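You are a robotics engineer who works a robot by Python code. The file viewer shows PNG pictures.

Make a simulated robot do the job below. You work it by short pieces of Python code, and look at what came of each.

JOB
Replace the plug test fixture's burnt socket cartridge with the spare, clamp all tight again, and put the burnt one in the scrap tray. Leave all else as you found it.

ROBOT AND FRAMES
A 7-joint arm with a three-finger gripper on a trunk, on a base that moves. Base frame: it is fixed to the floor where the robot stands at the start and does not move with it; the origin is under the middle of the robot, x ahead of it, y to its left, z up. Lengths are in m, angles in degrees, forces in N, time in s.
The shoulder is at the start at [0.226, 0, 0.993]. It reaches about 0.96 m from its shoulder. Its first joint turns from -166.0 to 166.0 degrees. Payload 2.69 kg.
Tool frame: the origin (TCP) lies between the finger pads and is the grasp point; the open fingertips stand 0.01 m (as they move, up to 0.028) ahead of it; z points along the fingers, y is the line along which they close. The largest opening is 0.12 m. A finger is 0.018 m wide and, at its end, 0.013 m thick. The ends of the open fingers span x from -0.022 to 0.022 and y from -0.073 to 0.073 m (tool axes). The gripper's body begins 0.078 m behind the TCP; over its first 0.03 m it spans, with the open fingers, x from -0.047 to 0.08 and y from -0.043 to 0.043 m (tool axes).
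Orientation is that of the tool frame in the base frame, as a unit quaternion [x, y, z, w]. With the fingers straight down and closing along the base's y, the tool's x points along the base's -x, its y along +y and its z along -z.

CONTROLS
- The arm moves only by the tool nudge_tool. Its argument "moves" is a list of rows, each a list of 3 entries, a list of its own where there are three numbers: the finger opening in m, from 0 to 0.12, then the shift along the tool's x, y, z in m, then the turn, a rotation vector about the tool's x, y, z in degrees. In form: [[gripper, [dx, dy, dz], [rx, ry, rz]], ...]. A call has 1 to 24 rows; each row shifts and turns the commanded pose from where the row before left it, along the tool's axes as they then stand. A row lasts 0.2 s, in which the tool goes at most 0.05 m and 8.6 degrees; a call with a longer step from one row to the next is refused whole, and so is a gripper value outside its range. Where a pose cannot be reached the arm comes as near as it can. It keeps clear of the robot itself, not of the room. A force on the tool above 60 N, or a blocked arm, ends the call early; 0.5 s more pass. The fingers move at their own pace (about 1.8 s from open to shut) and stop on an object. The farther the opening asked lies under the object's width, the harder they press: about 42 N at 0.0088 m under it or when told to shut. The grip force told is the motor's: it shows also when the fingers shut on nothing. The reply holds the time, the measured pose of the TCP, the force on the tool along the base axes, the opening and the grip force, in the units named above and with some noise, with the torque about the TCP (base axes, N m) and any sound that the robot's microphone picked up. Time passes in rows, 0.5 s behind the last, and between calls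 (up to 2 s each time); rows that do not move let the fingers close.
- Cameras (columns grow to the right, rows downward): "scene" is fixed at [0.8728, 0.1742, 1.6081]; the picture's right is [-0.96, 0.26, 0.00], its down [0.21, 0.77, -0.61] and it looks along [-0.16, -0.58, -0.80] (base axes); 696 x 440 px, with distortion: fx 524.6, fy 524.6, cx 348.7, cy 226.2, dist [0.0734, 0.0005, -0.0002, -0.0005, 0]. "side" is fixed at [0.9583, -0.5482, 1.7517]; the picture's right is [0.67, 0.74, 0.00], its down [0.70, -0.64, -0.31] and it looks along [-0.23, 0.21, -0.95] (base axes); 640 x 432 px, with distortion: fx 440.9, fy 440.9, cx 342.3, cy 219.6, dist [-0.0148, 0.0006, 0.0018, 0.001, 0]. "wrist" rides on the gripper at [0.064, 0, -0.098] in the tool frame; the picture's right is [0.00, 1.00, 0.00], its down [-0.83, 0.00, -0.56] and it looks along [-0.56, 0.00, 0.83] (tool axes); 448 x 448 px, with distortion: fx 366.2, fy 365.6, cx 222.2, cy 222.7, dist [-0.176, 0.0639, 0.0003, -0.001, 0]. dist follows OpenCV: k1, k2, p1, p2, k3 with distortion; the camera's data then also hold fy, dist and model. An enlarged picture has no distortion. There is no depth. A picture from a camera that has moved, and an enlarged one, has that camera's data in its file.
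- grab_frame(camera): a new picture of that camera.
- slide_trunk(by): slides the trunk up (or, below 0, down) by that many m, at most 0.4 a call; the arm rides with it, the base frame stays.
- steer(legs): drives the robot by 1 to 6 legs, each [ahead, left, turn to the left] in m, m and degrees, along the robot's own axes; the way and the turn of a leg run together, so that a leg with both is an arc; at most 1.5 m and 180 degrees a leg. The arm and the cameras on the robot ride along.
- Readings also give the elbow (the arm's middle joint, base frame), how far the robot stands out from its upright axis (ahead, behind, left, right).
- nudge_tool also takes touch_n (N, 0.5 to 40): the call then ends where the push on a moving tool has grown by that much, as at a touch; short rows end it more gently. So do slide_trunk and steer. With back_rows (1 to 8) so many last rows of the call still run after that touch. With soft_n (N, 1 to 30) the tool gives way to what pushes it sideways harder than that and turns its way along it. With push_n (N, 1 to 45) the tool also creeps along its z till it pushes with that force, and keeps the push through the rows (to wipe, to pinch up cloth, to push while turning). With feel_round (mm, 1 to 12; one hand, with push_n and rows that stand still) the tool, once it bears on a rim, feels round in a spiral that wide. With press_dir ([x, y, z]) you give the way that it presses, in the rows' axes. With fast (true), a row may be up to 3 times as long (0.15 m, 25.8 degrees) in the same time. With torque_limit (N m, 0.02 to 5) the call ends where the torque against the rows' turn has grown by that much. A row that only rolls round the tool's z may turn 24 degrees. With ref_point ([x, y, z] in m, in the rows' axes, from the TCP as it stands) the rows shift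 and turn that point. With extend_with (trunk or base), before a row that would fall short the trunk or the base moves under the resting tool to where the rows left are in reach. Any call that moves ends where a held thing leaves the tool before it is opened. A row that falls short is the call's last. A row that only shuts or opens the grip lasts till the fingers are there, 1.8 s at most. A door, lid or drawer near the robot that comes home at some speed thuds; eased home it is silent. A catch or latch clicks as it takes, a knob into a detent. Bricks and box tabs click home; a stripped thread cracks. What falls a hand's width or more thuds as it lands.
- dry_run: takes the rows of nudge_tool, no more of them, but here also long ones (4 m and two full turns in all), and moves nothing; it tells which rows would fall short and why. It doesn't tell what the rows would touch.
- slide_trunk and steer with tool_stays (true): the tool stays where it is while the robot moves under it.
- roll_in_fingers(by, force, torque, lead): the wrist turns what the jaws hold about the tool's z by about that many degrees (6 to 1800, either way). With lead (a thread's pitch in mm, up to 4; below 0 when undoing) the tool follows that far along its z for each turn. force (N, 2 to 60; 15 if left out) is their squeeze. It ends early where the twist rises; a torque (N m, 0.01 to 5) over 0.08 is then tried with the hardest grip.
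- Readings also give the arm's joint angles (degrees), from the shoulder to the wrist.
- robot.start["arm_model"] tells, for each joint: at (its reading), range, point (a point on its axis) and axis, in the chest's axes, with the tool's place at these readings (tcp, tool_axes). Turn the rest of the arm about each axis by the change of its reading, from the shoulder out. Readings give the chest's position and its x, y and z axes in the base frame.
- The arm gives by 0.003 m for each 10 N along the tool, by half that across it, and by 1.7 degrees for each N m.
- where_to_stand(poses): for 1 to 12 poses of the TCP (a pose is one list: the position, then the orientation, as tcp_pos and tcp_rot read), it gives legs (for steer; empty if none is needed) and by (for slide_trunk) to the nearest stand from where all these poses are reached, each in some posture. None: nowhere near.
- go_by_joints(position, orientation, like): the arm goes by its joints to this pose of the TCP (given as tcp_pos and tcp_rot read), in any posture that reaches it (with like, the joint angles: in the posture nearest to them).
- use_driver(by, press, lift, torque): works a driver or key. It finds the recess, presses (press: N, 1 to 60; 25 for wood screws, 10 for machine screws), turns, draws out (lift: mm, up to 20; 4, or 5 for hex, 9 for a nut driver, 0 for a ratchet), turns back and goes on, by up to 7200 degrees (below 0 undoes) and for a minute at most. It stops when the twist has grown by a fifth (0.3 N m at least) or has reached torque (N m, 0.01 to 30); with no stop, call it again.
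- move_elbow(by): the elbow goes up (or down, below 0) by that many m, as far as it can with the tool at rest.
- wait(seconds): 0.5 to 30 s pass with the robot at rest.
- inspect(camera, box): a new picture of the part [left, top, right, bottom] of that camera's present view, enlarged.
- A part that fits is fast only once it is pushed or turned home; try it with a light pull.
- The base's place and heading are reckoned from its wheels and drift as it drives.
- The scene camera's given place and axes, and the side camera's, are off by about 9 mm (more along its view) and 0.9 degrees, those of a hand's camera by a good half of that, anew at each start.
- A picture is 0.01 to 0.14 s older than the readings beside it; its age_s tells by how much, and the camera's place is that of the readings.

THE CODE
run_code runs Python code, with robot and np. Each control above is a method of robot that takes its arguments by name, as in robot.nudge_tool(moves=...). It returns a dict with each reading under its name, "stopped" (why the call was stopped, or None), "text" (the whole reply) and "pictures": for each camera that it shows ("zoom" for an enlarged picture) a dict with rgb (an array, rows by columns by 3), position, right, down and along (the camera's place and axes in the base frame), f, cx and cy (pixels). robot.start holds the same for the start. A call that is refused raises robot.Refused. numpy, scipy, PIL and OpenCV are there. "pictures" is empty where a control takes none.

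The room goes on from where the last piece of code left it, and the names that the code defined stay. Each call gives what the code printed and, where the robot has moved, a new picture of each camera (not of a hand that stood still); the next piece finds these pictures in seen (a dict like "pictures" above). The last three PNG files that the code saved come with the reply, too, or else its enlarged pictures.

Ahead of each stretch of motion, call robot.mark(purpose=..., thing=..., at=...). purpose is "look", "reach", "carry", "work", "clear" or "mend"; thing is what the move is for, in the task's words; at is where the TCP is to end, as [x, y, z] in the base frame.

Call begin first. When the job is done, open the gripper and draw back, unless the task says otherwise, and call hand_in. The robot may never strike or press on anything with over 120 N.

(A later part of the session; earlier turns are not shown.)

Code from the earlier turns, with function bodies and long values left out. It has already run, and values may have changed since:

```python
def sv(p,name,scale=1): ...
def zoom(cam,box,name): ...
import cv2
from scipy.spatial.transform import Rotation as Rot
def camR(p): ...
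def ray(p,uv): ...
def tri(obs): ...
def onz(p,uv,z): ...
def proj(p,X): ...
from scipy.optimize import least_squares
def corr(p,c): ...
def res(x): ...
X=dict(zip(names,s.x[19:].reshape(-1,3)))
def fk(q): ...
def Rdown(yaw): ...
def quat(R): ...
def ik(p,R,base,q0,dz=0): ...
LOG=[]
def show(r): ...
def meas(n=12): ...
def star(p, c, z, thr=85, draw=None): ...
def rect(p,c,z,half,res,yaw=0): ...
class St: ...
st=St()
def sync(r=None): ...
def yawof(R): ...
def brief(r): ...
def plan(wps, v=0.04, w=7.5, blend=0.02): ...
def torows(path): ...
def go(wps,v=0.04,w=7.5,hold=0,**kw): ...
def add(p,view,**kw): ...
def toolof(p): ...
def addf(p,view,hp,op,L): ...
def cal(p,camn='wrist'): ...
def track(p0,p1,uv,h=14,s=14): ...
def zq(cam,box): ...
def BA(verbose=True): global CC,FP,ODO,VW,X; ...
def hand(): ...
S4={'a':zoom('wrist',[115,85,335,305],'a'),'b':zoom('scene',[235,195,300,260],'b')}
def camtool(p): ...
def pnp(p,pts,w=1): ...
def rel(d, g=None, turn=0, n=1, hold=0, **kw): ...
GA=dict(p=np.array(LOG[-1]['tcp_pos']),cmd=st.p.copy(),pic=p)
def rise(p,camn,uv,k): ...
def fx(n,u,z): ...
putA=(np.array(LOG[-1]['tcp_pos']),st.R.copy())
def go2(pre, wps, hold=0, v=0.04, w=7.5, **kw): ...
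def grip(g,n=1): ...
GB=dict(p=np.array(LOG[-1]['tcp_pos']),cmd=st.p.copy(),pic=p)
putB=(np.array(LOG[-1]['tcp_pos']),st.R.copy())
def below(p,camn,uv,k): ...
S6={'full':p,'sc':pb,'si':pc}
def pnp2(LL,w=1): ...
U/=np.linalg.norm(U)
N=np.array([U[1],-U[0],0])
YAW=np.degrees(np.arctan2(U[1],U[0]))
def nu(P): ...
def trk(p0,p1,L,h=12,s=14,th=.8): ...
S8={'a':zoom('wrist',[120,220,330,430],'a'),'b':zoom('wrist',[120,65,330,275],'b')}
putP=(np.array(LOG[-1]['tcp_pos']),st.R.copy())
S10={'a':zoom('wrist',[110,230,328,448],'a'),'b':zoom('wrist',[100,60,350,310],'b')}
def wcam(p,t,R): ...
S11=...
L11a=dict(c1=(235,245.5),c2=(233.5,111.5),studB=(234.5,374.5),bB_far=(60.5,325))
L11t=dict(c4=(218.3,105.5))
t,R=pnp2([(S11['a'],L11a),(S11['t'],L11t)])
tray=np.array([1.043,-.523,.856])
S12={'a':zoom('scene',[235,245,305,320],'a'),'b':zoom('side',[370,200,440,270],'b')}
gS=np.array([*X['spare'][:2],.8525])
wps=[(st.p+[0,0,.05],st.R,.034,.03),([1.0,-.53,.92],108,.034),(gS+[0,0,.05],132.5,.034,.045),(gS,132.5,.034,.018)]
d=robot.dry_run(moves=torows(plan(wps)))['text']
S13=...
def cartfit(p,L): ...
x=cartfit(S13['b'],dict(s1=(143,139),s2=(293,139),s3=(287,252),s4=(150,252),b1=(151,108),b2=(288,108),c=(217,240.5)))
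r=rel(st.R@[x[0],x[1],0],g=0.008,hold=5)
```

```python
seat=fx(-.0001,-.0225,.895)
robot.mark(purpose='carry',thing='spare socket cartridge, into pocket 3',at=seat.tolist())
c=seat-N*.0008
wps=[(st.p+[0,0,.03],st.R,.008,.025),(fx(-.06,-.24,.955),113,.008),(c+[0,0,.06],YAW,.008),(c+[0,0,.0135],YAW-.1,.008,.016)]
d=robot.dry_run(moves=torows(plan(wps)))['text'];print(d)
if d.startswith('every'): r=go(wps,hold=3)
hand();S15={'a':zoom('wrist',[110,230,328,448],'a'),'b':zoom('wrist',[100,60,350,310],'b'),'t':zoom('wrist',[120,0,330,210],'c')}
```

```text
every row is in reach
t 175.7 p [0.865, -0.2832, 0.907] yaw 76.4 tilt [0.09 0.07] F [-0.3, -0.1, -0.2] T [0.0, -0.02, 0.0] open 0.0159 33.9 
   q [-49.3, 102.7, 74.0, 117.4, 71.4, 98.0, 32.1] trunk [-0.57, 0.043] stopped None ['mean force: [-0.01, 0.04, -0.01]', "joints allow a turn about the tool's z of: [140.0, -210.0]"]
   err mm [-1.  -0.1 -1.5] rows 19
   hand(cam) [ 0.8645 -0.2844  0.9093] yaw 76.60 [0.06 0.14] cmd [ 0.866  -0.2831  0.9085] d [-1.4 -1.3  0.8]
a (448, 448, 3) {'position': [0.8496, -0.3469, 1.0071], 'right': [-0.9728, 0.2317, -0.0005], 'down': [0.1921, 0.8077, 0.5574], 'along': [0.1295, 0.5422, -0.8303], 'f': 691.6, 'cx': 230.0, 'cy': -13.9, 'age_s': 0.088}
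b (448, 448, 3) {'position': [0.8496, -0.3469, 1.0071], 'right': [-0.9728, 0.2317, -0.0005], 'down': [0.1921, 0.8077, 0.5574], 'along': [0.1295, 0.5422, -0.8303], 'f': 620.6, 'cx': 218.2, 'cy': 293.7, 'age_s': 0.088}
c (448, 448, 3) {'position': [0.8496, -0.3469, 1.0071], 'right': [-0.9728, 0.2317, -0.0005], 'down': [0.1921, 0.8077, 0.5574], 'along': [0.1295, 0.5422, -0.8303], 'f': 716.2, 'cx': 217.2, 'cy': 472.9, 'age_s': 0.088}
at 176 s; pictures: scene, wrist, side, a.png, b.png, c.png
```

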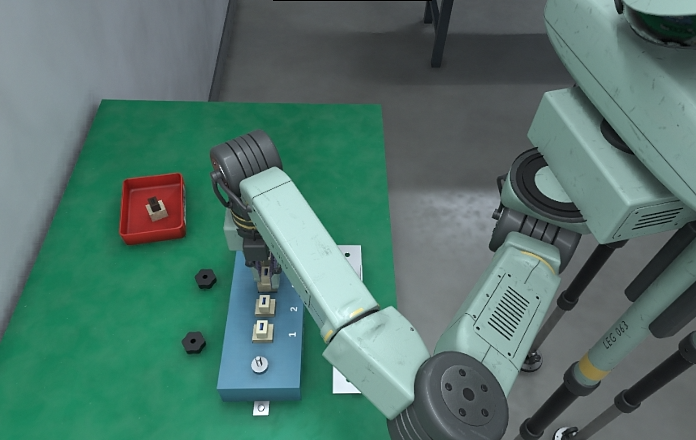

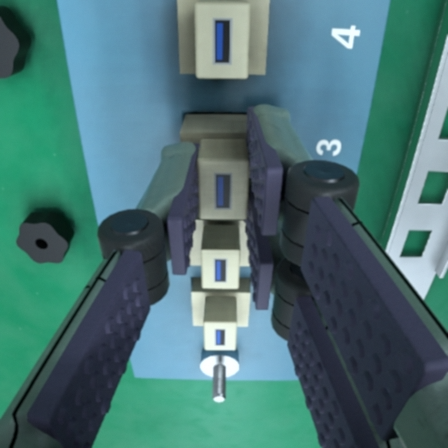

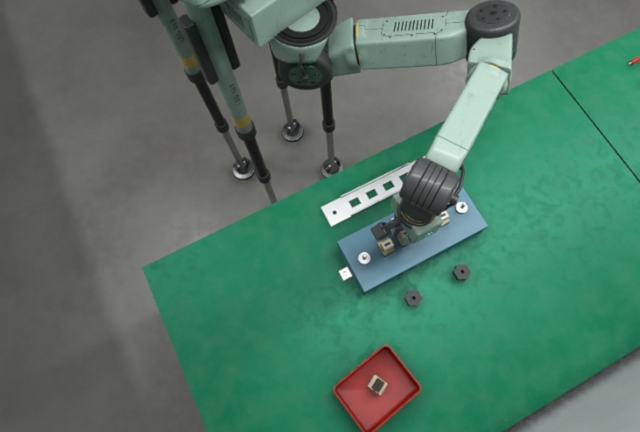

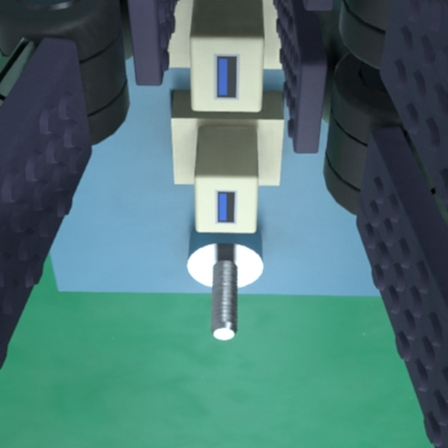

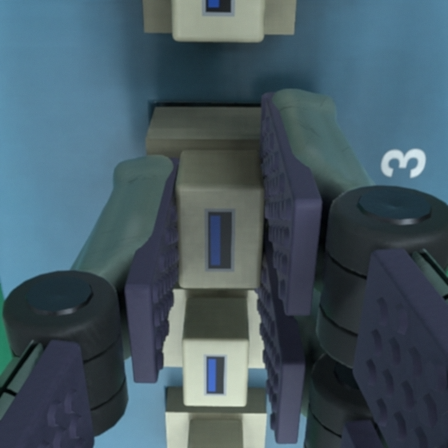

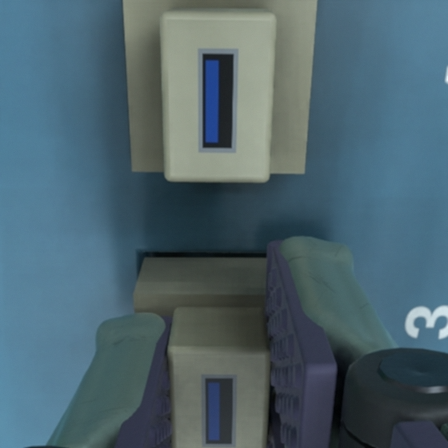

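```python
t,R=pnp2([(S15['a'],dict(c1=(226,207),c2=(227,77),studB=(224,333.5),bB_far=(57,291.5))),(S15['t'],dict(c4=(218,101.5)))])
x=cartfit(S15['b'],dict(s1=(146,140),b1=(154,107),c=(220.3,241.5)))
B=t+R@(x[:3]+Rot.from_rotvec(x[3:]).apply([0,0,.0391]));print('bottom',nu(B))
print('pocket corner',nu(onz(wcam(S15['t'],t,R),(137,252),.8547)))
pb=zoom('scene',[235,245,305,320],'a')
```

```text
pnp [ 0.8658 -0.2839  0.9082] n,u mm [ -0.85 -23.26] yaw 76.65 [0.04 0.15] vs reported mm [ 1.3  0.5 -1. ] rms 0.33
cart in tool [-0.0007  0.0001  0.0115] [0.1143 0.0801 0.1619] 1.2086795925848672
bottom [ -0.83 -22.53 857.62]
pocket corner [ 16.1  -35.66 854.7 ]
a (441, 696, 3) {'position': [0.8728, 0.1742, 1.6081], 'right': [-0.9645, 0.2641, 0.0], 'down': [0.2101, 0.767, -0.6063], 'along': [-0.1601, -0.5847, -0.7953], 'f': 3088.6, 'cx': 809.6, 'cy': -110.3, 'age_s': 0.101}
at 176 s; pictures: a.png
```

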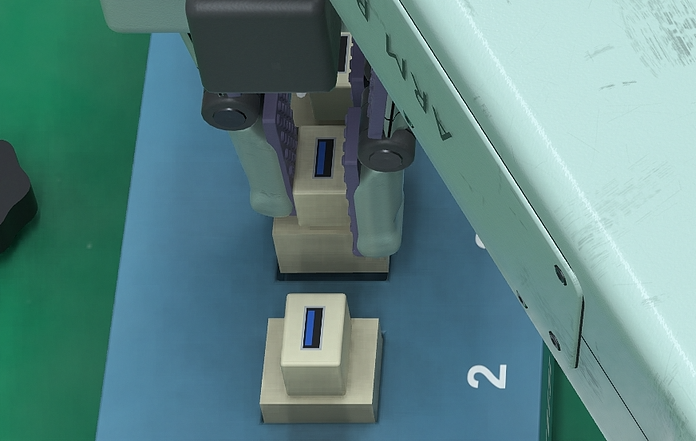

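```python
def steps(L,g=None,**kw):
    g=st.g if g is None else g;p,R=st.p,st.R;path=[]
    for d,tn in L:
        p=p+np.array(d,float);R=(Rot.from_euler('z',tn,degrees=True) if np.isscalar(tn) else Rot.from_rotvec(tn,degrees=True)).as_matrix()@R;path.append((p,R,g))
    r=brief(robot.nudge_tool(moves=torows(path),**kw));st.p,st.R,st.g=path[-1]
    if r['stopped'] or 'push_n' in kw or 'soft_n' in kw: sync(r)
    return r
r=steps([(N*.0008+U*.0006+[0,0,-.0005],-.5)]+[([0,0,-.002],0)]*8,touch_n=4)
hand();S16={'a':zoom('wrist',[110,230,328,448],'a'),'t':zoom('wrist',[120,0,330,210],'b'),'s':zoom('scene',[235,245,305,320],'c')}
```

```text
t 178.1 p [0.8655, -0.2828, 0.8939] yaw 75.5 tilt [0.5 0.1] F [1.3, -0.5, 0.8] T [-0.02, 0.0, 0.04] open 0.0159 34.1 
   q [-49.5, 101.7, 75.3, 118.4, 73.1, 97.0, 32.8] trunk [-0.57, 0.043] stopped stopped in row 9: the force on the tool changed by as much as was asked; the commanded pose now lies on the row's line, as far along as the tool got ["joints allow a turn about the tool's z of: [140.0, -210.0]", "stopped in row 9: the force on the tool changed by as much as was asked; the commanded pose now lies on the row's line, as far along as the tool got"]
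   hand(cam) [ 0.8658 -0.2828  0.8941] yaw 75.66 [0.55 0.07] cmd [ 0.8655 -0.2828  0.8939] d [0.3 0.  0.2]
a (448, 448, 3) {'position': [0.849, -0.3449, 0.9919], 'right': [-0.9689, 0.2477, -0.0091], 'down': [0.2006, 0.8051, 0.5582], 'along': [0.1455, 0.5389, -0.8297], 'f': 691.6, 'cx': 230.0, 'cy': -13.9, 'age_s': 0.088}
b (448, 448, 3) {'position': [0.849, -0.3449, 0.9919], 'right': [-0.9689, 0.2477, -0.0091], 'down': [0.2006, 0.8051, 0.5582], 'along': [0.1455, 0.5389, -0.8297], 'f': 716.2, 'cx': 217.2, 'cy': 472.9, 'age_s': 0.088}
c (441, 696, 3) {'position': [0.8728, 0.1742, 1.6081], 'right': [-0.9645, 0.2641, 0.0], 'down': [0.2101, 0.767, -0.6063], 'along': [-0.1601, -0.5847, -0.7953], 'f': 3088.6, 'cx': 809.6, 'cy': -110.3, 'age_s': 0.101}
at 178 s; pictures: scene, wrist, side, a.png, b.png, c.png
```

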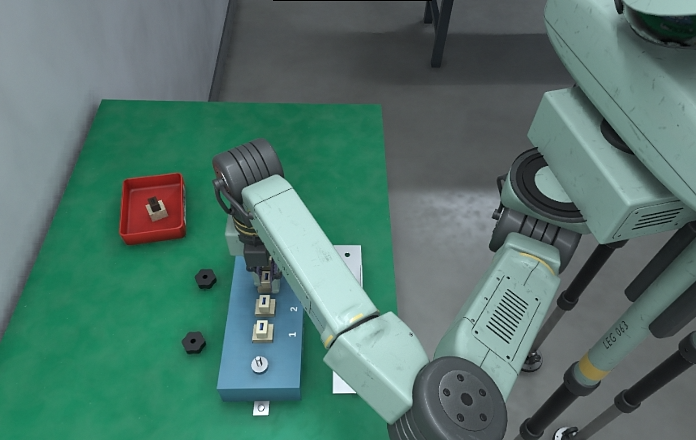

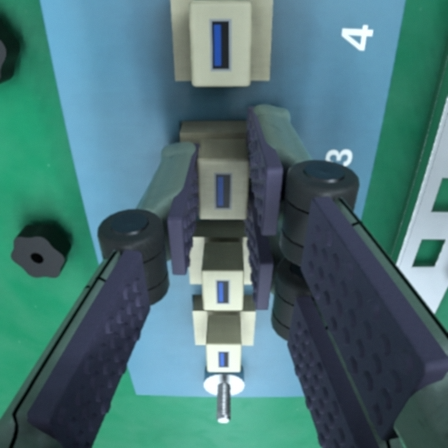

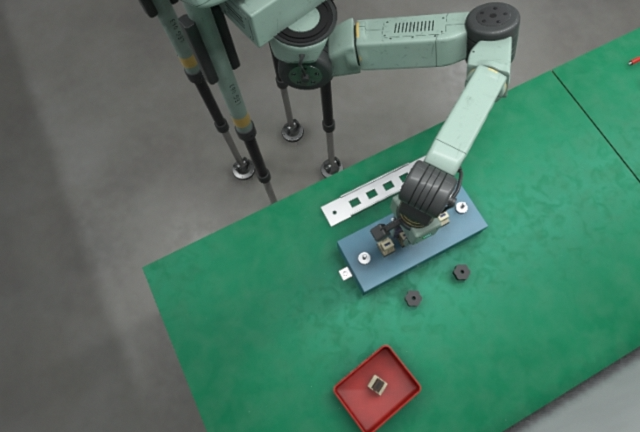

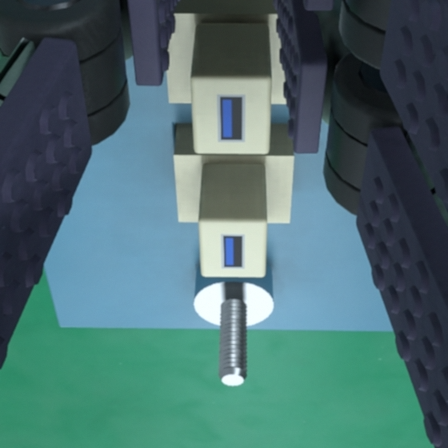

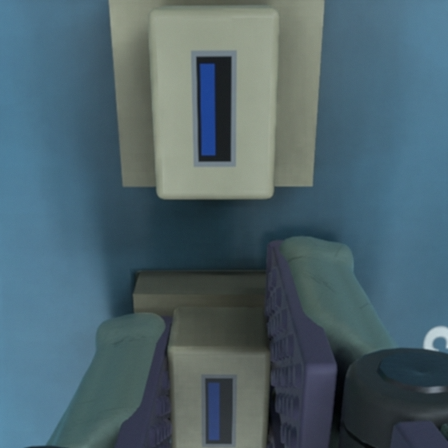

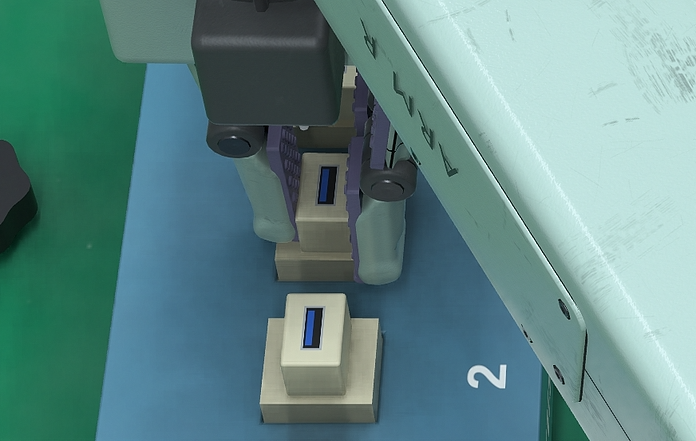

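```python
robot.mark(purpose='clear',thing='spare socket cartridge',at=st.p.tolist())
grip(.030)
gP2=putP[0]+[0,0,.001]
robot.mark(purpose='reach',thing='clamp plate',at=gP2.tolist())
wps=[(st.p+[0,0,.032],st.R,.030,.016),(fx(-.125,-.002,.932),YAW+.1,.064,.035),(fx(-.1345,0,.90),YAW+.1,.064,.03),(gP2,YAW+.1,.064,.02)]
d=robot.dry_run(moves=torows(plan(wps)))['text'];print(d)
if d.startswith('every'): r=go(wps,hold=3)
hand();S17={'a':zoom('wrist',[120,220,330,430],'a'),'b':zoom('wrist',[120,65,330,275],'b'),'s':zoom('scene',[235,245,305,320],'c')}
```

```text
t 178.9 p [0.8652, -0.283, 0.8947] yaw 75.5 tilt [0.5 0.1] F [-0.4, -0.2, 0.8] T [0.0, -0.02, -0.02] open 0.0298 0.1 
   q [-49.6, 101.7, 75.2, 118.6, 73.0, 97.0, 32.7] trunk [-0.57, 0.043] stopped None ['mean force: [0.24, -0.22, -0.09]', "joints allow a turn about the tool's z of: [140.0, -210.0]"]
every row is in reach
t 182.2 p [0.7416, -0.2311, 0.8317] yaw 75.7 tilt [-0.27 -0.21] F [-0.5, -0.2, -0.8] T [0.03, -0.01, 0.01] open 0.0642 0.0 
   q [-68.0, 99.2, 77.1, 144.3, 73.9, 89.7, 26.4] trunk [-0.57, 0.043] stopped None ['mean force: [-0.02, -0.02, -0.22]', "joints allow a turn about the tool's z of: [150.0, -140.0]"]
   err mm [-0.3 -2.3  1.3] rows 16
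   hand(cam) [ 0.7415 -0.2301  0.8315] yaw 76.10 [-0.26 -0.34] cmd [ 0.7419 -0.2288  0.8304] d [-0.4 -1.3  1.1]
a (448, 448, 3) {'position': [0.7266, -0.2916, 0.9299], 'right': [-0.9707, 0.2402, 0.0029], 'down': [0.2023, 0.8107, 0.5495], 'along': [0.1297, 0.5339, -0.8355], 'f': 726.9, 'cx': 217.2, 'cy': 5.3, 'age_s': 0.095}
b (448, 448, 3) {'position': [0.7266, -0.2916, 0.9299], 'right': [-0.9707, 0.2402, 0.0029], 'down': [0.2023, 0.8107, 0.5495], 'along': [0.1297, 0.5339, -0.8355], 'f': 744.6, 'cx': 217.4, 'cy': 338.3, 'age_s': 0.095}
c (441, 696, 3) {'position': [0.8728, 0.1742, 1.6081], 'right': [-0.9645, 0.2641, 0.0], 'down': [0.2101, 0.767, -0.6063], 'along': [-0.1601, -0.5847, -0.7953], 'f': 3088.6, 'cx': 809.6, 'cy': -110.3, 'age_s': 0.075}
at 182 s; pictures: scene, wrist, side, a.png, b.png, c.png
```

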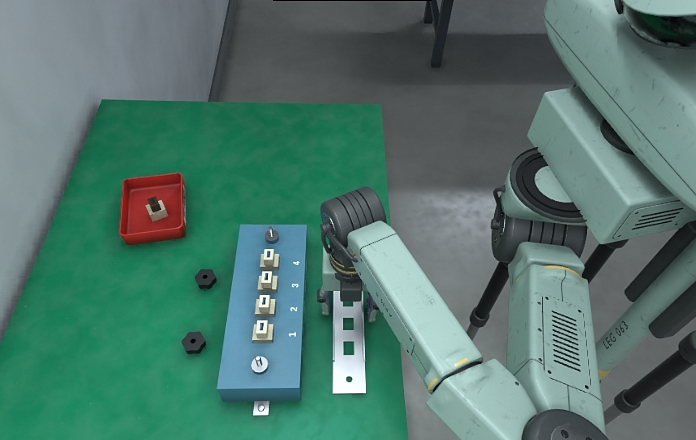

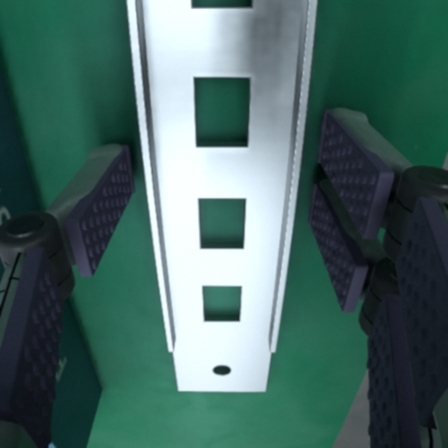

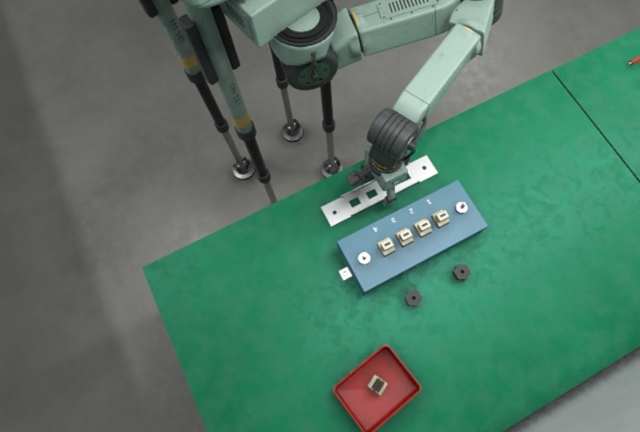

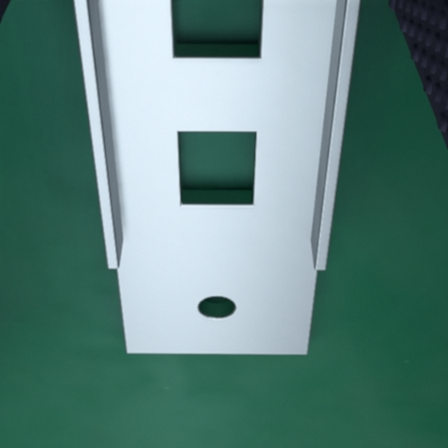

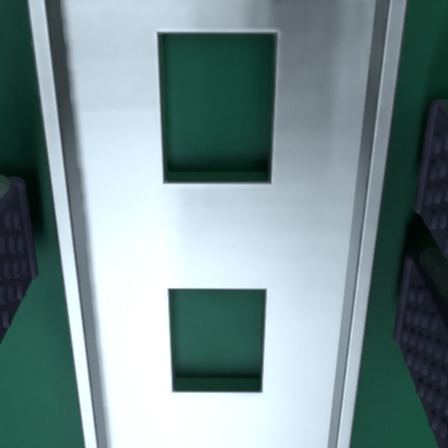

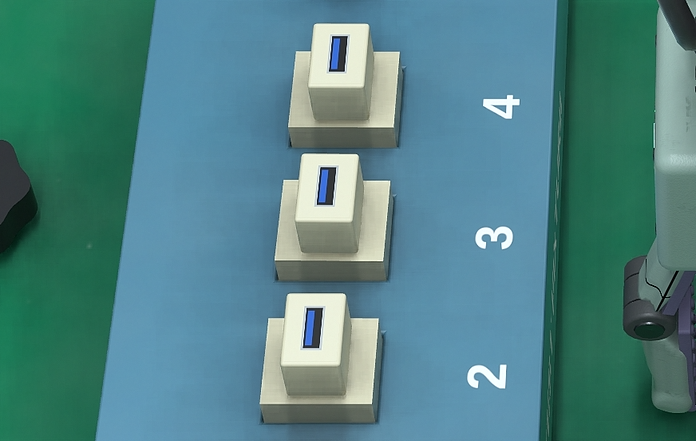

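```python
def refine(p,uv,w=4):
    g=cv2.cvtColor(p['rgb'],cv2.COLOR_RGB2GRAY);c=cv2.cornerSubPix(g,np.array([[uv]],np.float32),(w,w),(-1,-1),(3,50,.001))[0,0];return c if np.abs(c-uv).max()<3 else np.array(uv,float)
def platefit(LL):
    def M(k,w):
        if k=='hole': return (-.1175,0,0)
        if k[0]=='p': return (-.13924,.0256*(1 if k[1]=='r' else -1),0)
        if k[0]=='r': return (-.0895,.0256*(1 if k[1]=='r' else -1),-.009)
        return ({'1':-.0658,'2':-.02195,'3':.02195}[k[1]]+w[0]*(1 if k[2]=='t' else -1),w[1]*(1 if k[3]=='r' else -1),0)
    def f(x): return np.concatenate([(proj(camtool(p),Rot.from_rotvec(x[3:6]).apply([M(k,x[6:]) for k in L])+x[:3])-np.array(list(L.values()),float)).ravel() for p,L in LL]+[x[3:4]/.004])
    s=least_squares(f,[0,0,.025,0,0,0,.012,.009],x_scale=.001);print('plate in tool',s.x[:3],np.degrees(s.x[3:6]),'window',s.x[6:]*2,'rms',np.sqrt(np.mean(s.fun**2)));return s.x
PA8=dict(hole=(218,310),pl=(126.5,355.5),pr=(309.5,358.5),rl=(107,270),rr=(328.5,273.5),w1tl=(178.5,132),w1tr=(259,133),w1bl=(181,206.5),w1br=(256,207.5),w2bl=(174,57),w2br=(265,58.5))
PB8=dict(w3tl=(160,22.5),w3tr=(283,23),w3bl=(165,178),w3br=(275.5,179),w2tl=(170,286),w2tr=(270,287),w2bl=(173.5,391.5),w2br=(266,392.5))
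x8=platefit([(S8['a'],PA8),(S8['b'],PB8)])
x=platefit([(S17['a'],trk(S8['a'],S17['a'],PA8,h=10,th=.7)),(S17['b'],trk(S8['b'],S17['b'],PB8,h=10,th=.7))])
r=rel(st.R@[x[0],x[1],0]+[0,0,-.001],g=0.04,hold=5)
hand();S18={'a':zoom('wrist',[120,220,330,430],'a'),'b':zoom('wrist',[120,65,330,275],'b')}
x=platefit([(S18['a'],trk(S8['a'],S18['a'],PA8,h=10,th=.7)),(S18['b'],trk(S8['b'],S18['b'],PB8,h=10,th=.7))])
```

```text
plate in tool [-0.0003 -0.      0.0253] [-0.1421 -0.1119  0.3431] window [0.0237 0.0179] rms 0.5049199086152317
plate in tool [-0.0021 -0.0005  0.0279] [ 0.0232 -0.3348  0.2383] window [0.0236 0.0179] rms 0.46598696664354106
t 183.5 p [0.7423, -0.2272, 0.83] yaw 75.7 tilt [-0.27 -0.21] F [0.7, 0.8, -0.7] T [-0.02, 0.05, -0.04] open 0.0517 41.5 
   q [-68.5, 98.9, 77.3, 144.3, 74.3, 89.7, 27.0] trunk [-0.57, 0.043] stopped None ['mean force: [0.24, -0.04, 0.14]', "joints allow a turn about the tool's z of: [150.0, -140.0]"]
   hand(cam) [ 0.7423 -0.2263  0.8309] yaw 76.05 [-0.17 -0.28] cmd [ 0.7429 -0.2269  0.8294] d [-0.6  0.6  1.5]
a (448, 448, 3) {'position': [0.7272, -0.2879, 0.9292], 'right': [-0.9705, 0.2411, 0.0017], 'down': [0.2022, 0.8098, 0.5507], 'along': [0.1315, 0.5348, -0.8347], 'f': 726.9, 'cx': 217.2, 'cy': 5.3, 'age_s': 0.09}
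b (448, 448, 3) {'position': [0.7272, -0.2879, 0.9292], 'right': [-0.9705, 0.2411, 0.0017], 'down': [0.2022, 0.8098, 0.5507], 'along': [0.1315, 0.5348, -0.8347], 'f': 744.6, 'cx': 217.4, 'cy': 338.3, 'age_s': 0.09}
plate in tool [ 0.0008 -0.0001  0.0265] [ 0.0216 -0.3692  0.2127] window [0.0237 0.0179] rms 0.4692329675453895
at 184 s; pictures: scene, wrist, side, a.png, b.png
```

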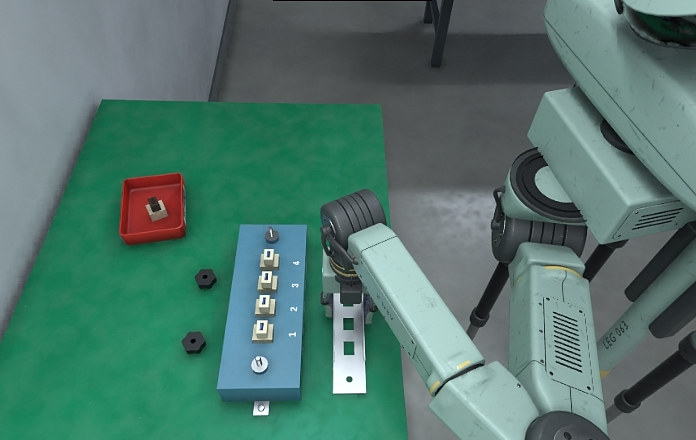

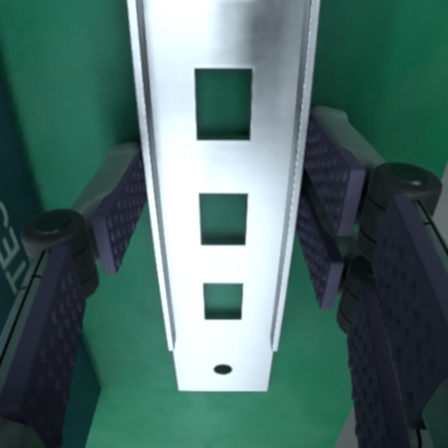

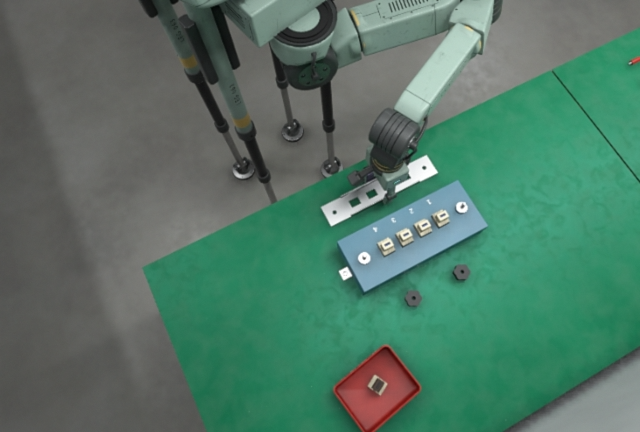

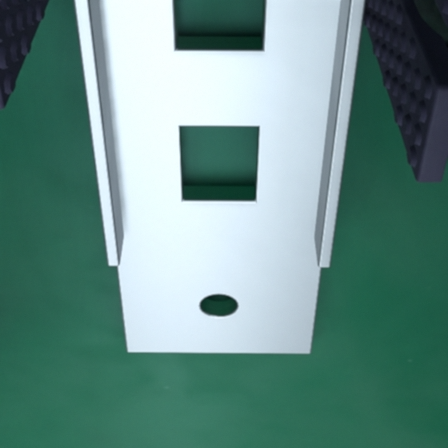

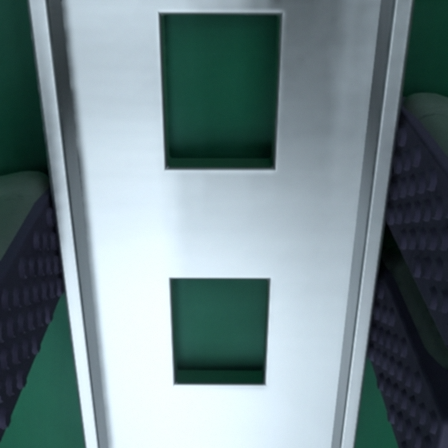

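```python
XP=x
seatP=fx(0,.0008,.8963)
robot.mark(purpose='carry',thing='clamp plate, onto the studs',at=seatP.tolist())
wps=[(st.p+[0,0,.07],st.R,.04,.03),(fx(-.125,0,.935),st.R,.04,.03),(fx(-.0003,.0008,.937),YAW+.05,.04,.035),(fx(-.0003,.0008,.9215),YAW+.05,.04,.008)]
d=robot.dry_run(moves=torows(plan(wps)))['text'];print(d)
if d.startswith('every'): r=go(wps,hold=3)
hand();S19={'a':zq('wrist',[120,220,330,430]),'b':zq('wrist',[120,65,330,275]),'s':zoom('scene',[225,310,300,385],'a'),'d':zoom('side',[340,215,425,285],'b'),'e':zoom('side',[430,170,500,240],'c')}
x=platefit([(S19['a'],trk(S8['a'],S19['a'],PA8,h=10,th=.7)),(S19['b'],trk(S8['b'],S19['b'],PB8,h=10,th=.7))])
```

```text
every row is in reach
t 186.6 p [0.8711, -0.261, 0.9223] yaw 75.7 tilt [-0.36 -0.28] F [-0.4, 0.5, -2.3] T [-0.01, 0.02, 0.01] open 0.0517 41.2 
   q [-53.0, 105.8, 74.0, 115.7, 68.3, 96.8, 37.5] trunk [-0.57, 0.043] stopped None ['mean force: [-0.03, -0.05, -1.76]', "joints allow a turn about the tool's z of: [140.0, -210.0]"]
   err mm [-1.1 -0.3  0.8] rows 15
   hand(cam) [ 0.8722 -0.2604  0.9222] yaw 76.12 [-0.24 -0.3 ] cmd [ 0.8722 -0.2607  0.9215] d [0.  0.3 0.7]
a (441, 696, 3) {'position': [0.8728, 0.1742, 1.6081], 'right': [-0.9645, 0.2641, 0.0], 'down': [0.2101, 0.767, -0.6063], 'along': [-0.1601, -0.5847, -0.7953], 'f': 3108.7, 'cx': 855.5, 'cy': -493.8, 'age_s': 0.09}
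b (435, 640, 3) {'position': [0.9583, -0.5482, 1.7517], 'right': [0.6719, 0.7407, 0.0], 'down': [0.7039, -0.6386, -0.311], 'along': [-0.2303, 0.2089, -0.9504], 'f': 2740.2, 'cx': 69.9, 'cy': 28.8, 'age_s': 0.104}
c (435, 640, 3) {'position': [0.9583, -0.5482, 1.7517], 'right': [0.6719, 0.7407, 0.0], 'down': [0.7039, -0.6386, -0.311], 'along': [-0.2303, 0.2089, -0.9504], 'f': 2736.7, 'cx': -442.5, 'cy': 308.9, 'age_s': 0.104}
plate in tool [0.0008 0.     0.0264] [ 0.0265 -0.3521  0.2454] window [0.0237 0.0179] rms 0.46415974482970346
at 187 s; pictures: scene, wrist, side, a.png, b.png, c.png
```

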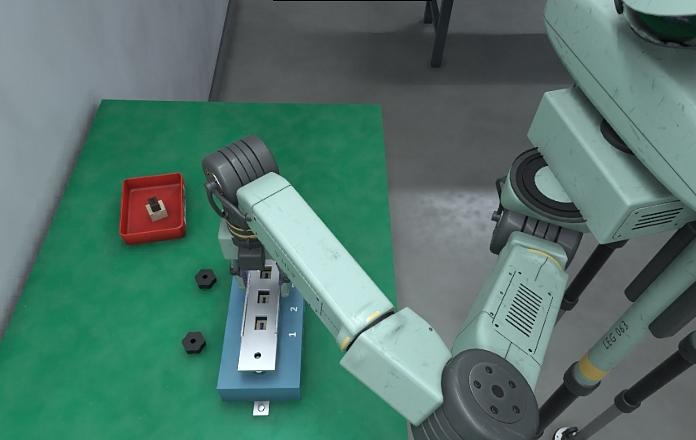

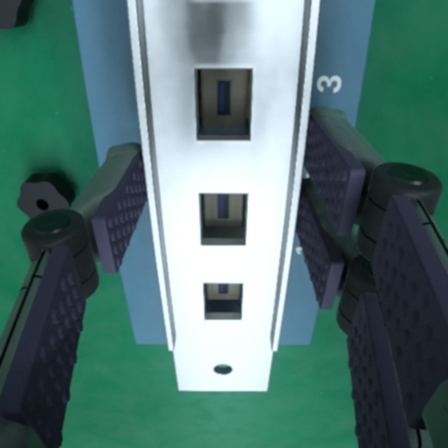

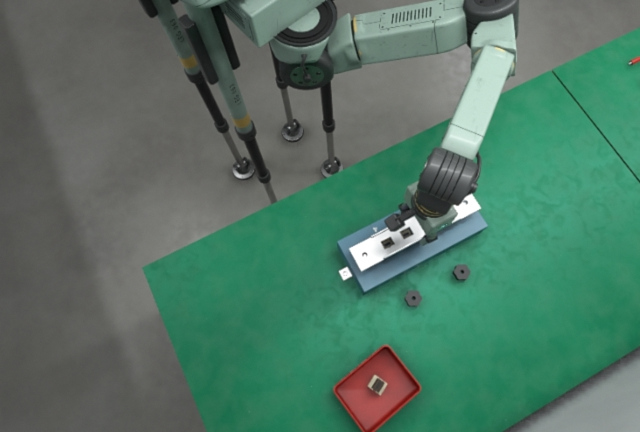

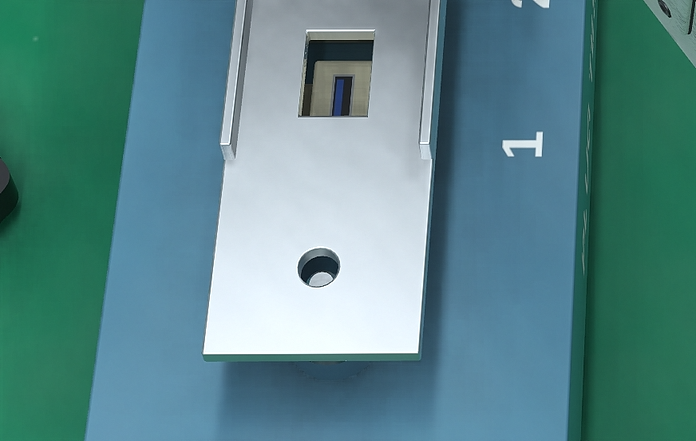

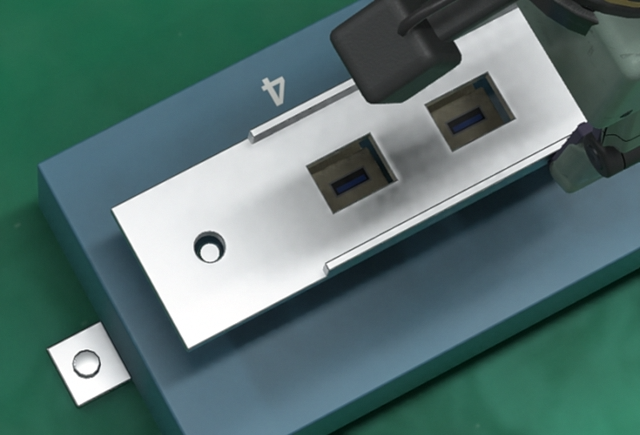

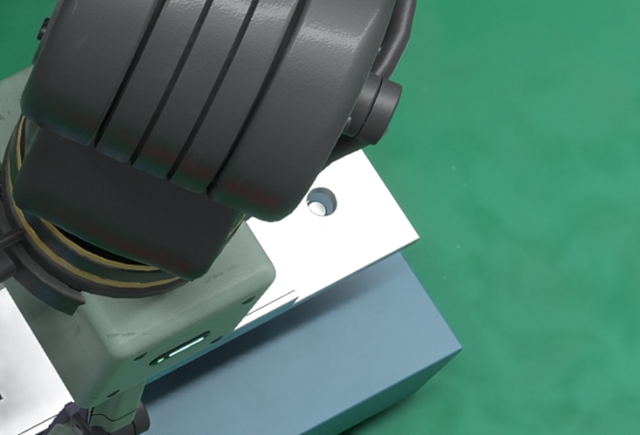

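```python
hB,e=tri([(cal(S19['s'],'scene'),(318.5,267.5)),(cal(S19['e'],'side'),(322,201))]);print('holeB',nu(hB),e)
cB,e=tri([(cal(S19['s'],'scene'),(203,354.5)),(cal(S19['e'],'side'),(419.5,238))]);print('pB_far',nu(cB),e)
for uv in [(209.5,246.5),(111,209),(189,348)]: print(nu(onz(cal(S19['d'],'side'),uv,hB[2])))
```

```text
holeB [ -0.32 117.27 896.17] [0.0001 0.0001]
pB_far [ 25.31 138.86 895.56] [0. 0.]
[  -0.11 -118.16  896.17]
[ -25.48 -140.06  896.17]
[  25.5  -139.5   896.17]
at 187 s; pictures: none, as the robot has not moved
```

```python
r=steps([(U*.0003+N*.0001+[0,0,-.002],0)]+[([0,0,-.003],0)]*7+[([0,0,-.002],0)]*3,touch_n=5)
hand();S20={'s':zoom('scene',[225,310,300,385],'a'),'d':zoom('side',[340,215,425,285],'b'),'b':zoom('wrist',[120,65,330,275],'c')}
```

```text
t 189.6 p [0.8718, -0.2616, 0.8949] yaw 75.7 tilt [-0.27 -0.21] F [-0.3, 0.4, 0.1] T [0.02, -0.07, 0.01] open 0.0517 41.7 
   q [-53.2, 104.1, 76.6, 117.4, 71.0, 94.7, 37.1] trunk [-0.57, 0.043] stopped stopped in row 11: the force on the tool changed by as much as was asked; the commanded pose now lies on the row's line, as far along as the tool got ["joints allow a turn about the tool's z of: [140.0, -210.0]", "stopped in row 11: the force on the tool changed by as much as was asked; the commanded pose now lies on the row's line, as far along as the tool got"]
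   hand(cam) [ 0.8722 -0.2589  0.8955] yaw 76.05 [-0.25 -0.35] cmd [ 0.8718 -0.2616  0.8949] d [0.4 2.7 0.6]
a (441, 696, 3) {'position': [0.8728, 0.1742, 1.6081], 'right': [-0.9645, 0.2641, 0.0], 'down': [0.2101, 0.767, -0.6063], 'along': [-0.1601, -0.5847, -0.7953], 'f': 3108.7, 'cx': 855.5, 'cy': -493.8, 'age_s': 0.095}
b (435, 640, 3) {'position': [0.9583, -0.5482, 1.7517], 'right': [0.6719, 0.7407, 0.0], 'down': [0.7039, -0.6386, -0.311], 'along': [-0.2303, 0.2089, -0.9504], 'f': 2740.2, 'cx': 69.9, 'cy': 28.8, 'age_s': 0.076}
c (448, 448, 3) {'position': [0.8572, -0.3204, 0.9939], 'right': [-0.9705, 0.2411, 0.0027], 'down': [0.2029, 0.8105, 0.5494], 'along': [0.1303, 0.5338, -0.8355], 'f': 744.6, 'cx': 217.4, 'cy': 338.3, 'age_s': 0.083}
at 190 s; pictures: scene, wrist, side, a.png, b.png, c.png
```

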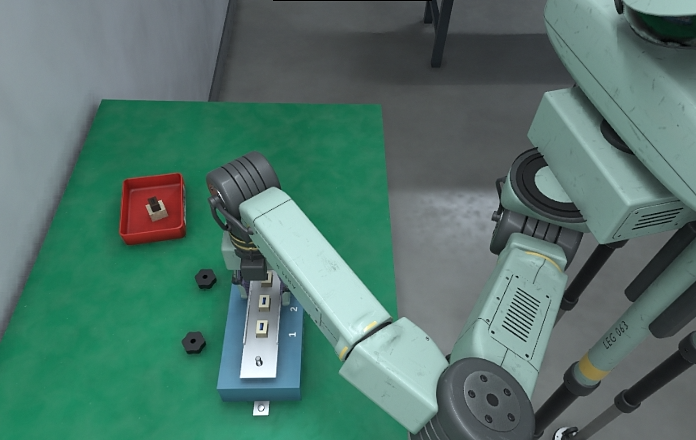

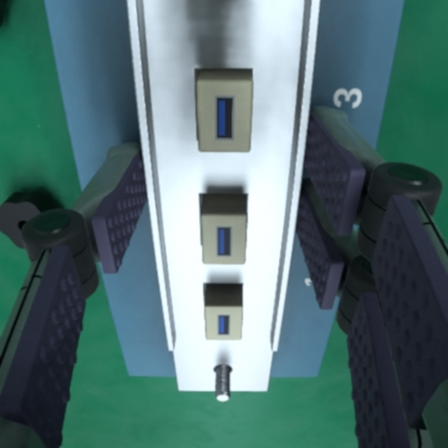

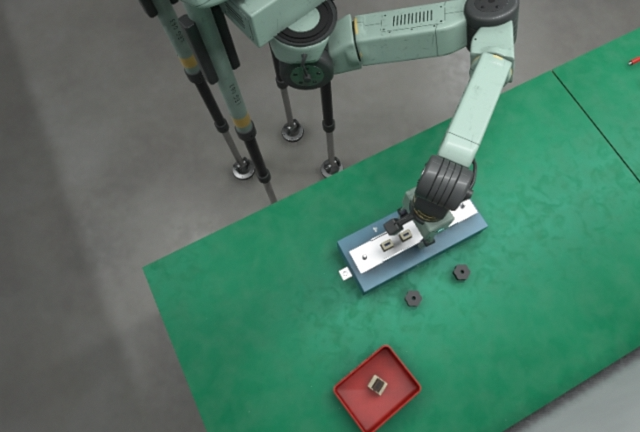

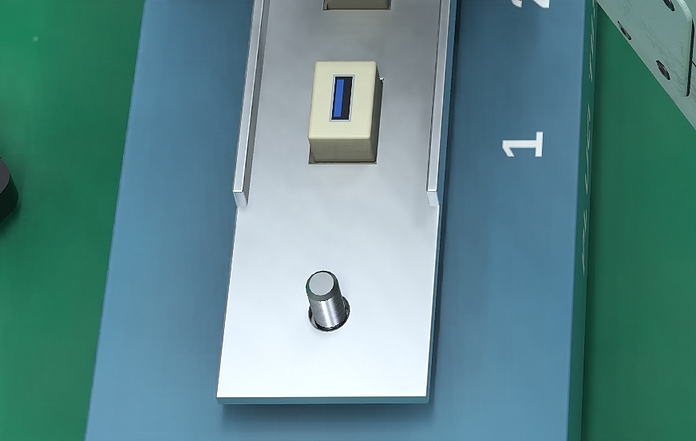

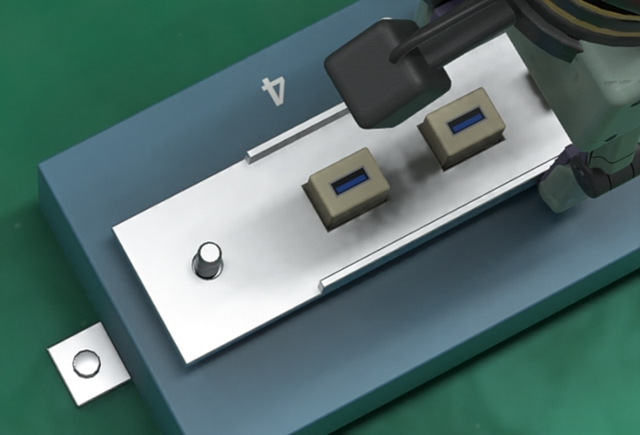

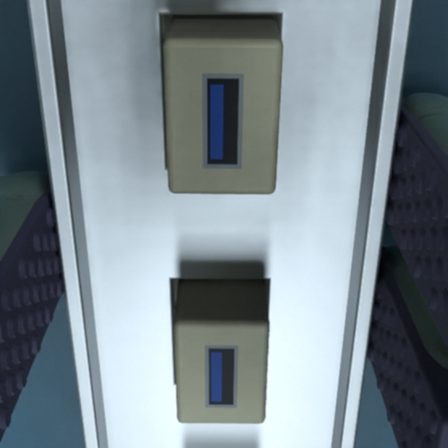

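```python
kBt=onz(cal(S6['kn'],'side'),(473.5,135.5),.820);kAt=onz(cal(S6['kn'],'side'),(172,298.5),.820)
kBt,e1=tri([(cal(S6['kn'],'side'),(473.5,135.5)),(cal(S6['sc'],'scene'),(171,303))]);kAt,e2=tri([(cal(S6['kn'],'side'),(172,298.5)),(cal(S6['sc'],'scene'),(197.5,155.5))])
print(kBt,e1,putB[0],kAt,e2,putA[0])
robot.mark(purpose='clear',thing='clamp plate',at=st.p.tolist())
grip(.062)
g=np.array([*kBt[:2],.838])
robot.mark(purpose='reach',thing='second clamp knob on the table',at=g.tolist())
wps=[(st.p+[0,0,.034],st.R,.062,.017),(fx(.105,.055,.932),160,.048),(g+[0,0,.06],165.8,.048,.03),(g,165.8,.048,.02)]
d=robot.dry_run(moves=torows(plan(wps)))['text'];print(d)
if d.startswith('every'): r=go(wps,hold=3)
hand();p=zoom('wrist',[115,85,335,305],'a')
```

```text
[ 0.9982 -0.2325  0.8203] [0.0002 0.0002] [ 0.9982 -0.2307  0.8384] [ 0.9686 -0.348   0.8196] [0.0002 0.0002] [ 0.9675 -0.348   0.8392]
t 190.1 p [0.8718, -0.2615, 0.8949] yaw 75.7 tilt [-0.27 -0.21] F [0.0, 0.3, 0.0] T [0.03, -0.03, 0.01] open 0.0615 0.0 
   q [-53.2, 104.1, 76.6, 117.4, 71.0, 94.7, 37.1] trunk [-0.57, 0.043] stopped None ['mean force: [-0.19, -0.21, -0.03]', "joints allow a turn about the tool's z of: [140.0, -210.0]"]
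every row is in reach
t 194.8 p [0.9996, -0.2309, 0.8368] yaw 166.0 tilt [ 0. -0.] F [-0.7, -0.7, -0.5] T [0.0, 0.01, 0.02] open 0.0476 0.1 
   q [-44.9, 105.6, 92.8, 94.7, 74.7, 85.9, -35.3] trunk [-0.57, 0.043] stopped None ['mean force: [0.01, -0.18, -0.08]', "joints allow a turn about the tool's z of: [210.0, -140.0]"]
   err mm [ 1.4  1.6 -1.2] rows 23
   hand(cam) [ 0.9996 -0.2307  0.8368] yaw 166.35 [0.15 0.02] cmd [ 0.9982 -0.2325  0.838 ] d [ 1.4  1.8 -1.2]
a (448, 448, 3) {'position': [1.0615, -0.2458, 0.935], 'right': [-0.236, -0.9718, -0.001], 'down': [-0.8097, 0.1961, 0.5531], 'along': [-0.5373, 0.1313, -0.8331], 'f': 715.6, 'cx': 217.7, 'cy': 281.9, 'age_s': 0.078}
at 195 s; pictures: scene, wrist, side, a.png
```

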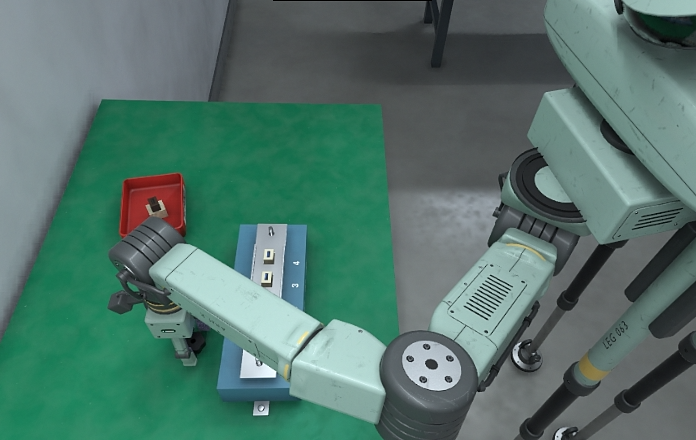

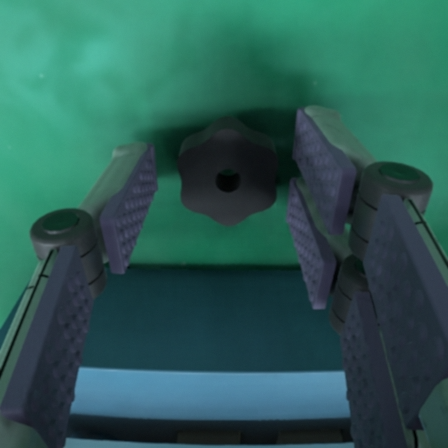

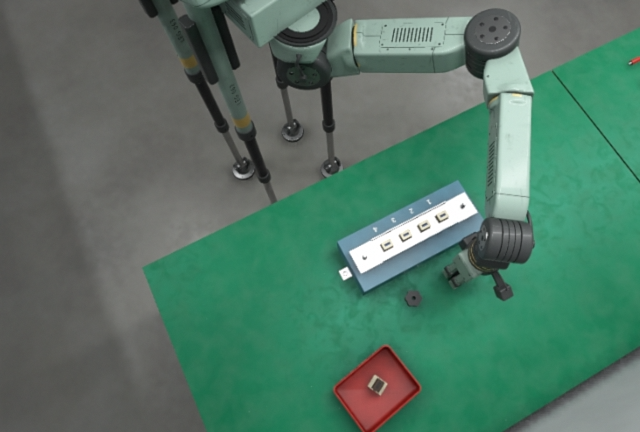

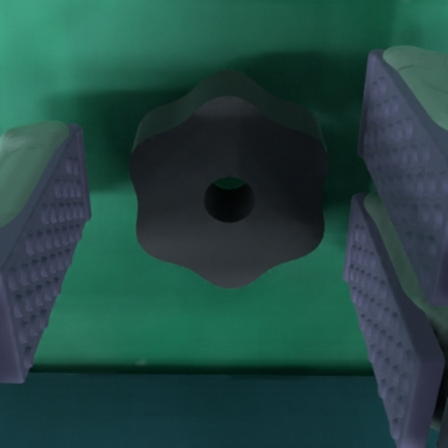

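```python
from scipy.ndimage import map_coordinates,gaussian_filter
KS=[.0166,.0012,.0043]
def knobfit(p,x0,fitshape=False,sector=None,name=None):
    q=camtool(p);im=gaussian_filter(np.sqrt(p['rgb'].astype(float)),(.7,.7,0))
    th=np.radians(np.arange(60,301,4) if sector is None else sector);th2=np.radians(np.arange(0,360,12))
    def pts(x,ks):
        r=ks[0]+ks[1]*np.cos(6*(th-x[3]));A=np.c_[r*np.cos(th),r*np.sin(th),0*th];B=np.c_[ks[2]*np.cos(th2),ks[2]*np.sin(th2),0*th2]
        return proj(q,np.r_[A,B]+x[:3])
    x=np.array(x0,float);ks=np.array(KS)
    for rng in (5,3,2):
        uv=pts(x,ks);n=len(th);T=np.r_[np.gradient(uv[:n],axis=0),np.gradient(uv[n:],axis=0)];Nn=np.c_[T[:,1],-T[:,0]];Nn/=np.linalg.norm(Nn,axis=1)[:,None]
        s=np.arange(-rng,rng+.01,.1);S=uv[:,None]+Nn[:,None]*s[None,:,None]
        G=sum(np.gradient(map_coordinates(im[...,c],[S[...,1],S[...,0]],order=3),axis=1)**2 for c in range(3));E=uv+Nn*s[G.argmax(1)][:,None]
        if fitshape:
            f=lambda y:((pts([y[0],y[1],x[2],y[2]],y[3:])-E)*Nn).sum(1);r=least_squares(f,[x[0],x[1],x[3],*ks],x_scale=.001,loss='cauchy',f_scale=.4);x[[0,1,3]]=r.x[:3];ks=r.x[3:]
        else:
            f=lambda y:((pts(y,ks)-E)*Nn).sum(1);r=least_squares(f,x,x_scale=.001,loss='cauchy',f_scale=.4);x=r.x
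    print('knob in tool',x[:3],'turn %.1f'%np.degrees(x[3]),ks*1000,'med %.2f'%np.median(np.abs(r.fun)));return x,ks
x,ks=knobfit(S4['a'],[.0001,.0018,.0198,0],True);KS=list(ks)
knobfit(GA['pic'],[0,0,.0198,0]);knobfit(GB['pic'],[0,0,.0186,0])
xk,_=knobfit(p,[-.001,.0015,.019,0])
```

```text
knob in tool [-0.      0.0018  0.0198] turn 0.0 [16.6142  1.2394  4.2299] med 0.09
knob in tool [0.0004 0.0005 0.0194] turn -0.2 [16.6142  1.2394  4.2299] med 0.23
knob in tool [0.0001 0.0005 0.0188] turn -0.1 [16.6142  1.2394  4.2299] med 0.20
knob in tool [0.0004 0.0015 0.0171] turn -1.4 [16.6142  1.2394  4.2299] med 0.13
at 195 s; pictures: none, as the robot has not moved
```

```python
r=rel(st.R@[xk[0],xk[1]-.0002,0],g=0.024,hold=4)
p=zq('wrist',[115,85,335,305]);xk,_=knobfit(p,[0,.0003,.0171,0])
zent=.887+xk[2]+.0204
tB=np.array([*X['studB'][:2],zent+.003])
robot.mark(purpose='carry',thing='second clamp knob, onto its stud',at=(tB-[0,0,.015]).tolist())
wps=[(st.p+[0,0,.06],st.R,.024,.03),(fx(.105,.065,.94),166,.024,.03),(tB+[0,0,.014],166,.024,.035),(tB,166,.024,.008)]
d=robot.dry_run(moves=torows(plan(wps)))['text'];print(d)
if d.startswith('every') and r['gripper_force']>20: r=go(wps,hold=3)
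hand();S21={'w':zoom('wrist',[75,0,375,300],'a'),'s':zoom('scene',[225,310,300,385],'b'),'e':zoom('side',[430,170,500,240],'c')}
xk,_=knobfit(zq('wrist',[115,85,335,305]),xk)
```

```text
t 195.9 p [0.9991, -0.2317, 0.8373] yaw 166.0 tilt [ 0. -0.] F [-0.2, 0.5, 0.3] T [-0.01, 0.02, 0.01] open 0.0339 37.6 
   q [-44.8, 105.7, 92.8, 94.8, 74.7, 85.9, -35.5] trunk [-0.57, 0.043] stopped None ['mean force: [-0.13, 0.32, 0.07]', "joints allow a turn about the tool's z of: [210.0, -140.0]"]
knob in tool [0.0003 0.0004 0.0172] turn -1.4 [16.6142  1.2394  4.2299] med 0.25
every row is in reach
t 198.8 p [0.9012, -0.1468, 0.9276] yaw 166.0 tilt [ 0. -0.] F [0.1, 0.2, 0.0] T [0.03, -0.01, -0.03] open 0.0339 37.1 
   q [-66.8, 112.0, 78.6, 110.1, 65.6, 92.3, -32.5] trunk [-0.57, 0.043] stopped None ['mean force: [0.2, 0.44, -0.23]', "joints allow a turn about the tool's z of: [210.0, -70.0]"]
   err mm [0.2 0.8 0. ] rows 14
   hand(cam) [ 0.9026 -0.1461  0.9284] yaw 166.34 [0.18 0.01] cmd [ 0.901  -0.1476  0.9276] d [1.6 1.6 0.8]
a (448, 448, 3) {'position': [0.9645, -0.1612, 1.0266], 'right': [-0.2362, -0.9717, -0.0008], 'down': [-0.8099, 0.1963, 0.5527], 'along': [-0.5369, 0.1312, -0.8334], 'f': 498.9, 'cx': 218.9, 'cy': 336.1, 'age_s': 0.096}
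b (441, 696, 3) {'position': [0.8728, 0.1742, 1.6081], 'right': [-0.9645, 0.2641, 0.0], 'down': [0.2101, 0.767, -0.6063], 'along': [-0.1601, -0.5847, -0.7953], 'f': 3108.7, 'cx': 855.5, 'cy': -493.8, 'age_s': 0.075}
c (435, 640, 3) {'position': [0.9583, -0.5482, 1.7517], 'right': [0.6719, 0.7407, 0.0], 'down': [0.7039, -0.6386, -0.311], 'along': [-0.2303, 0.2089, -0.9504], 'f': 2736.7, 'cx': -442.5, 'cy': 308.9, 'age_s': 0.089}
knob in tool [0.0006 0.0004 0.017 ] turn -1.5 [16.6142  1.2394  4.2299] med 0.36
at 199 s; pictures: scene, wrist, side, a.png, b.png, c.png
```

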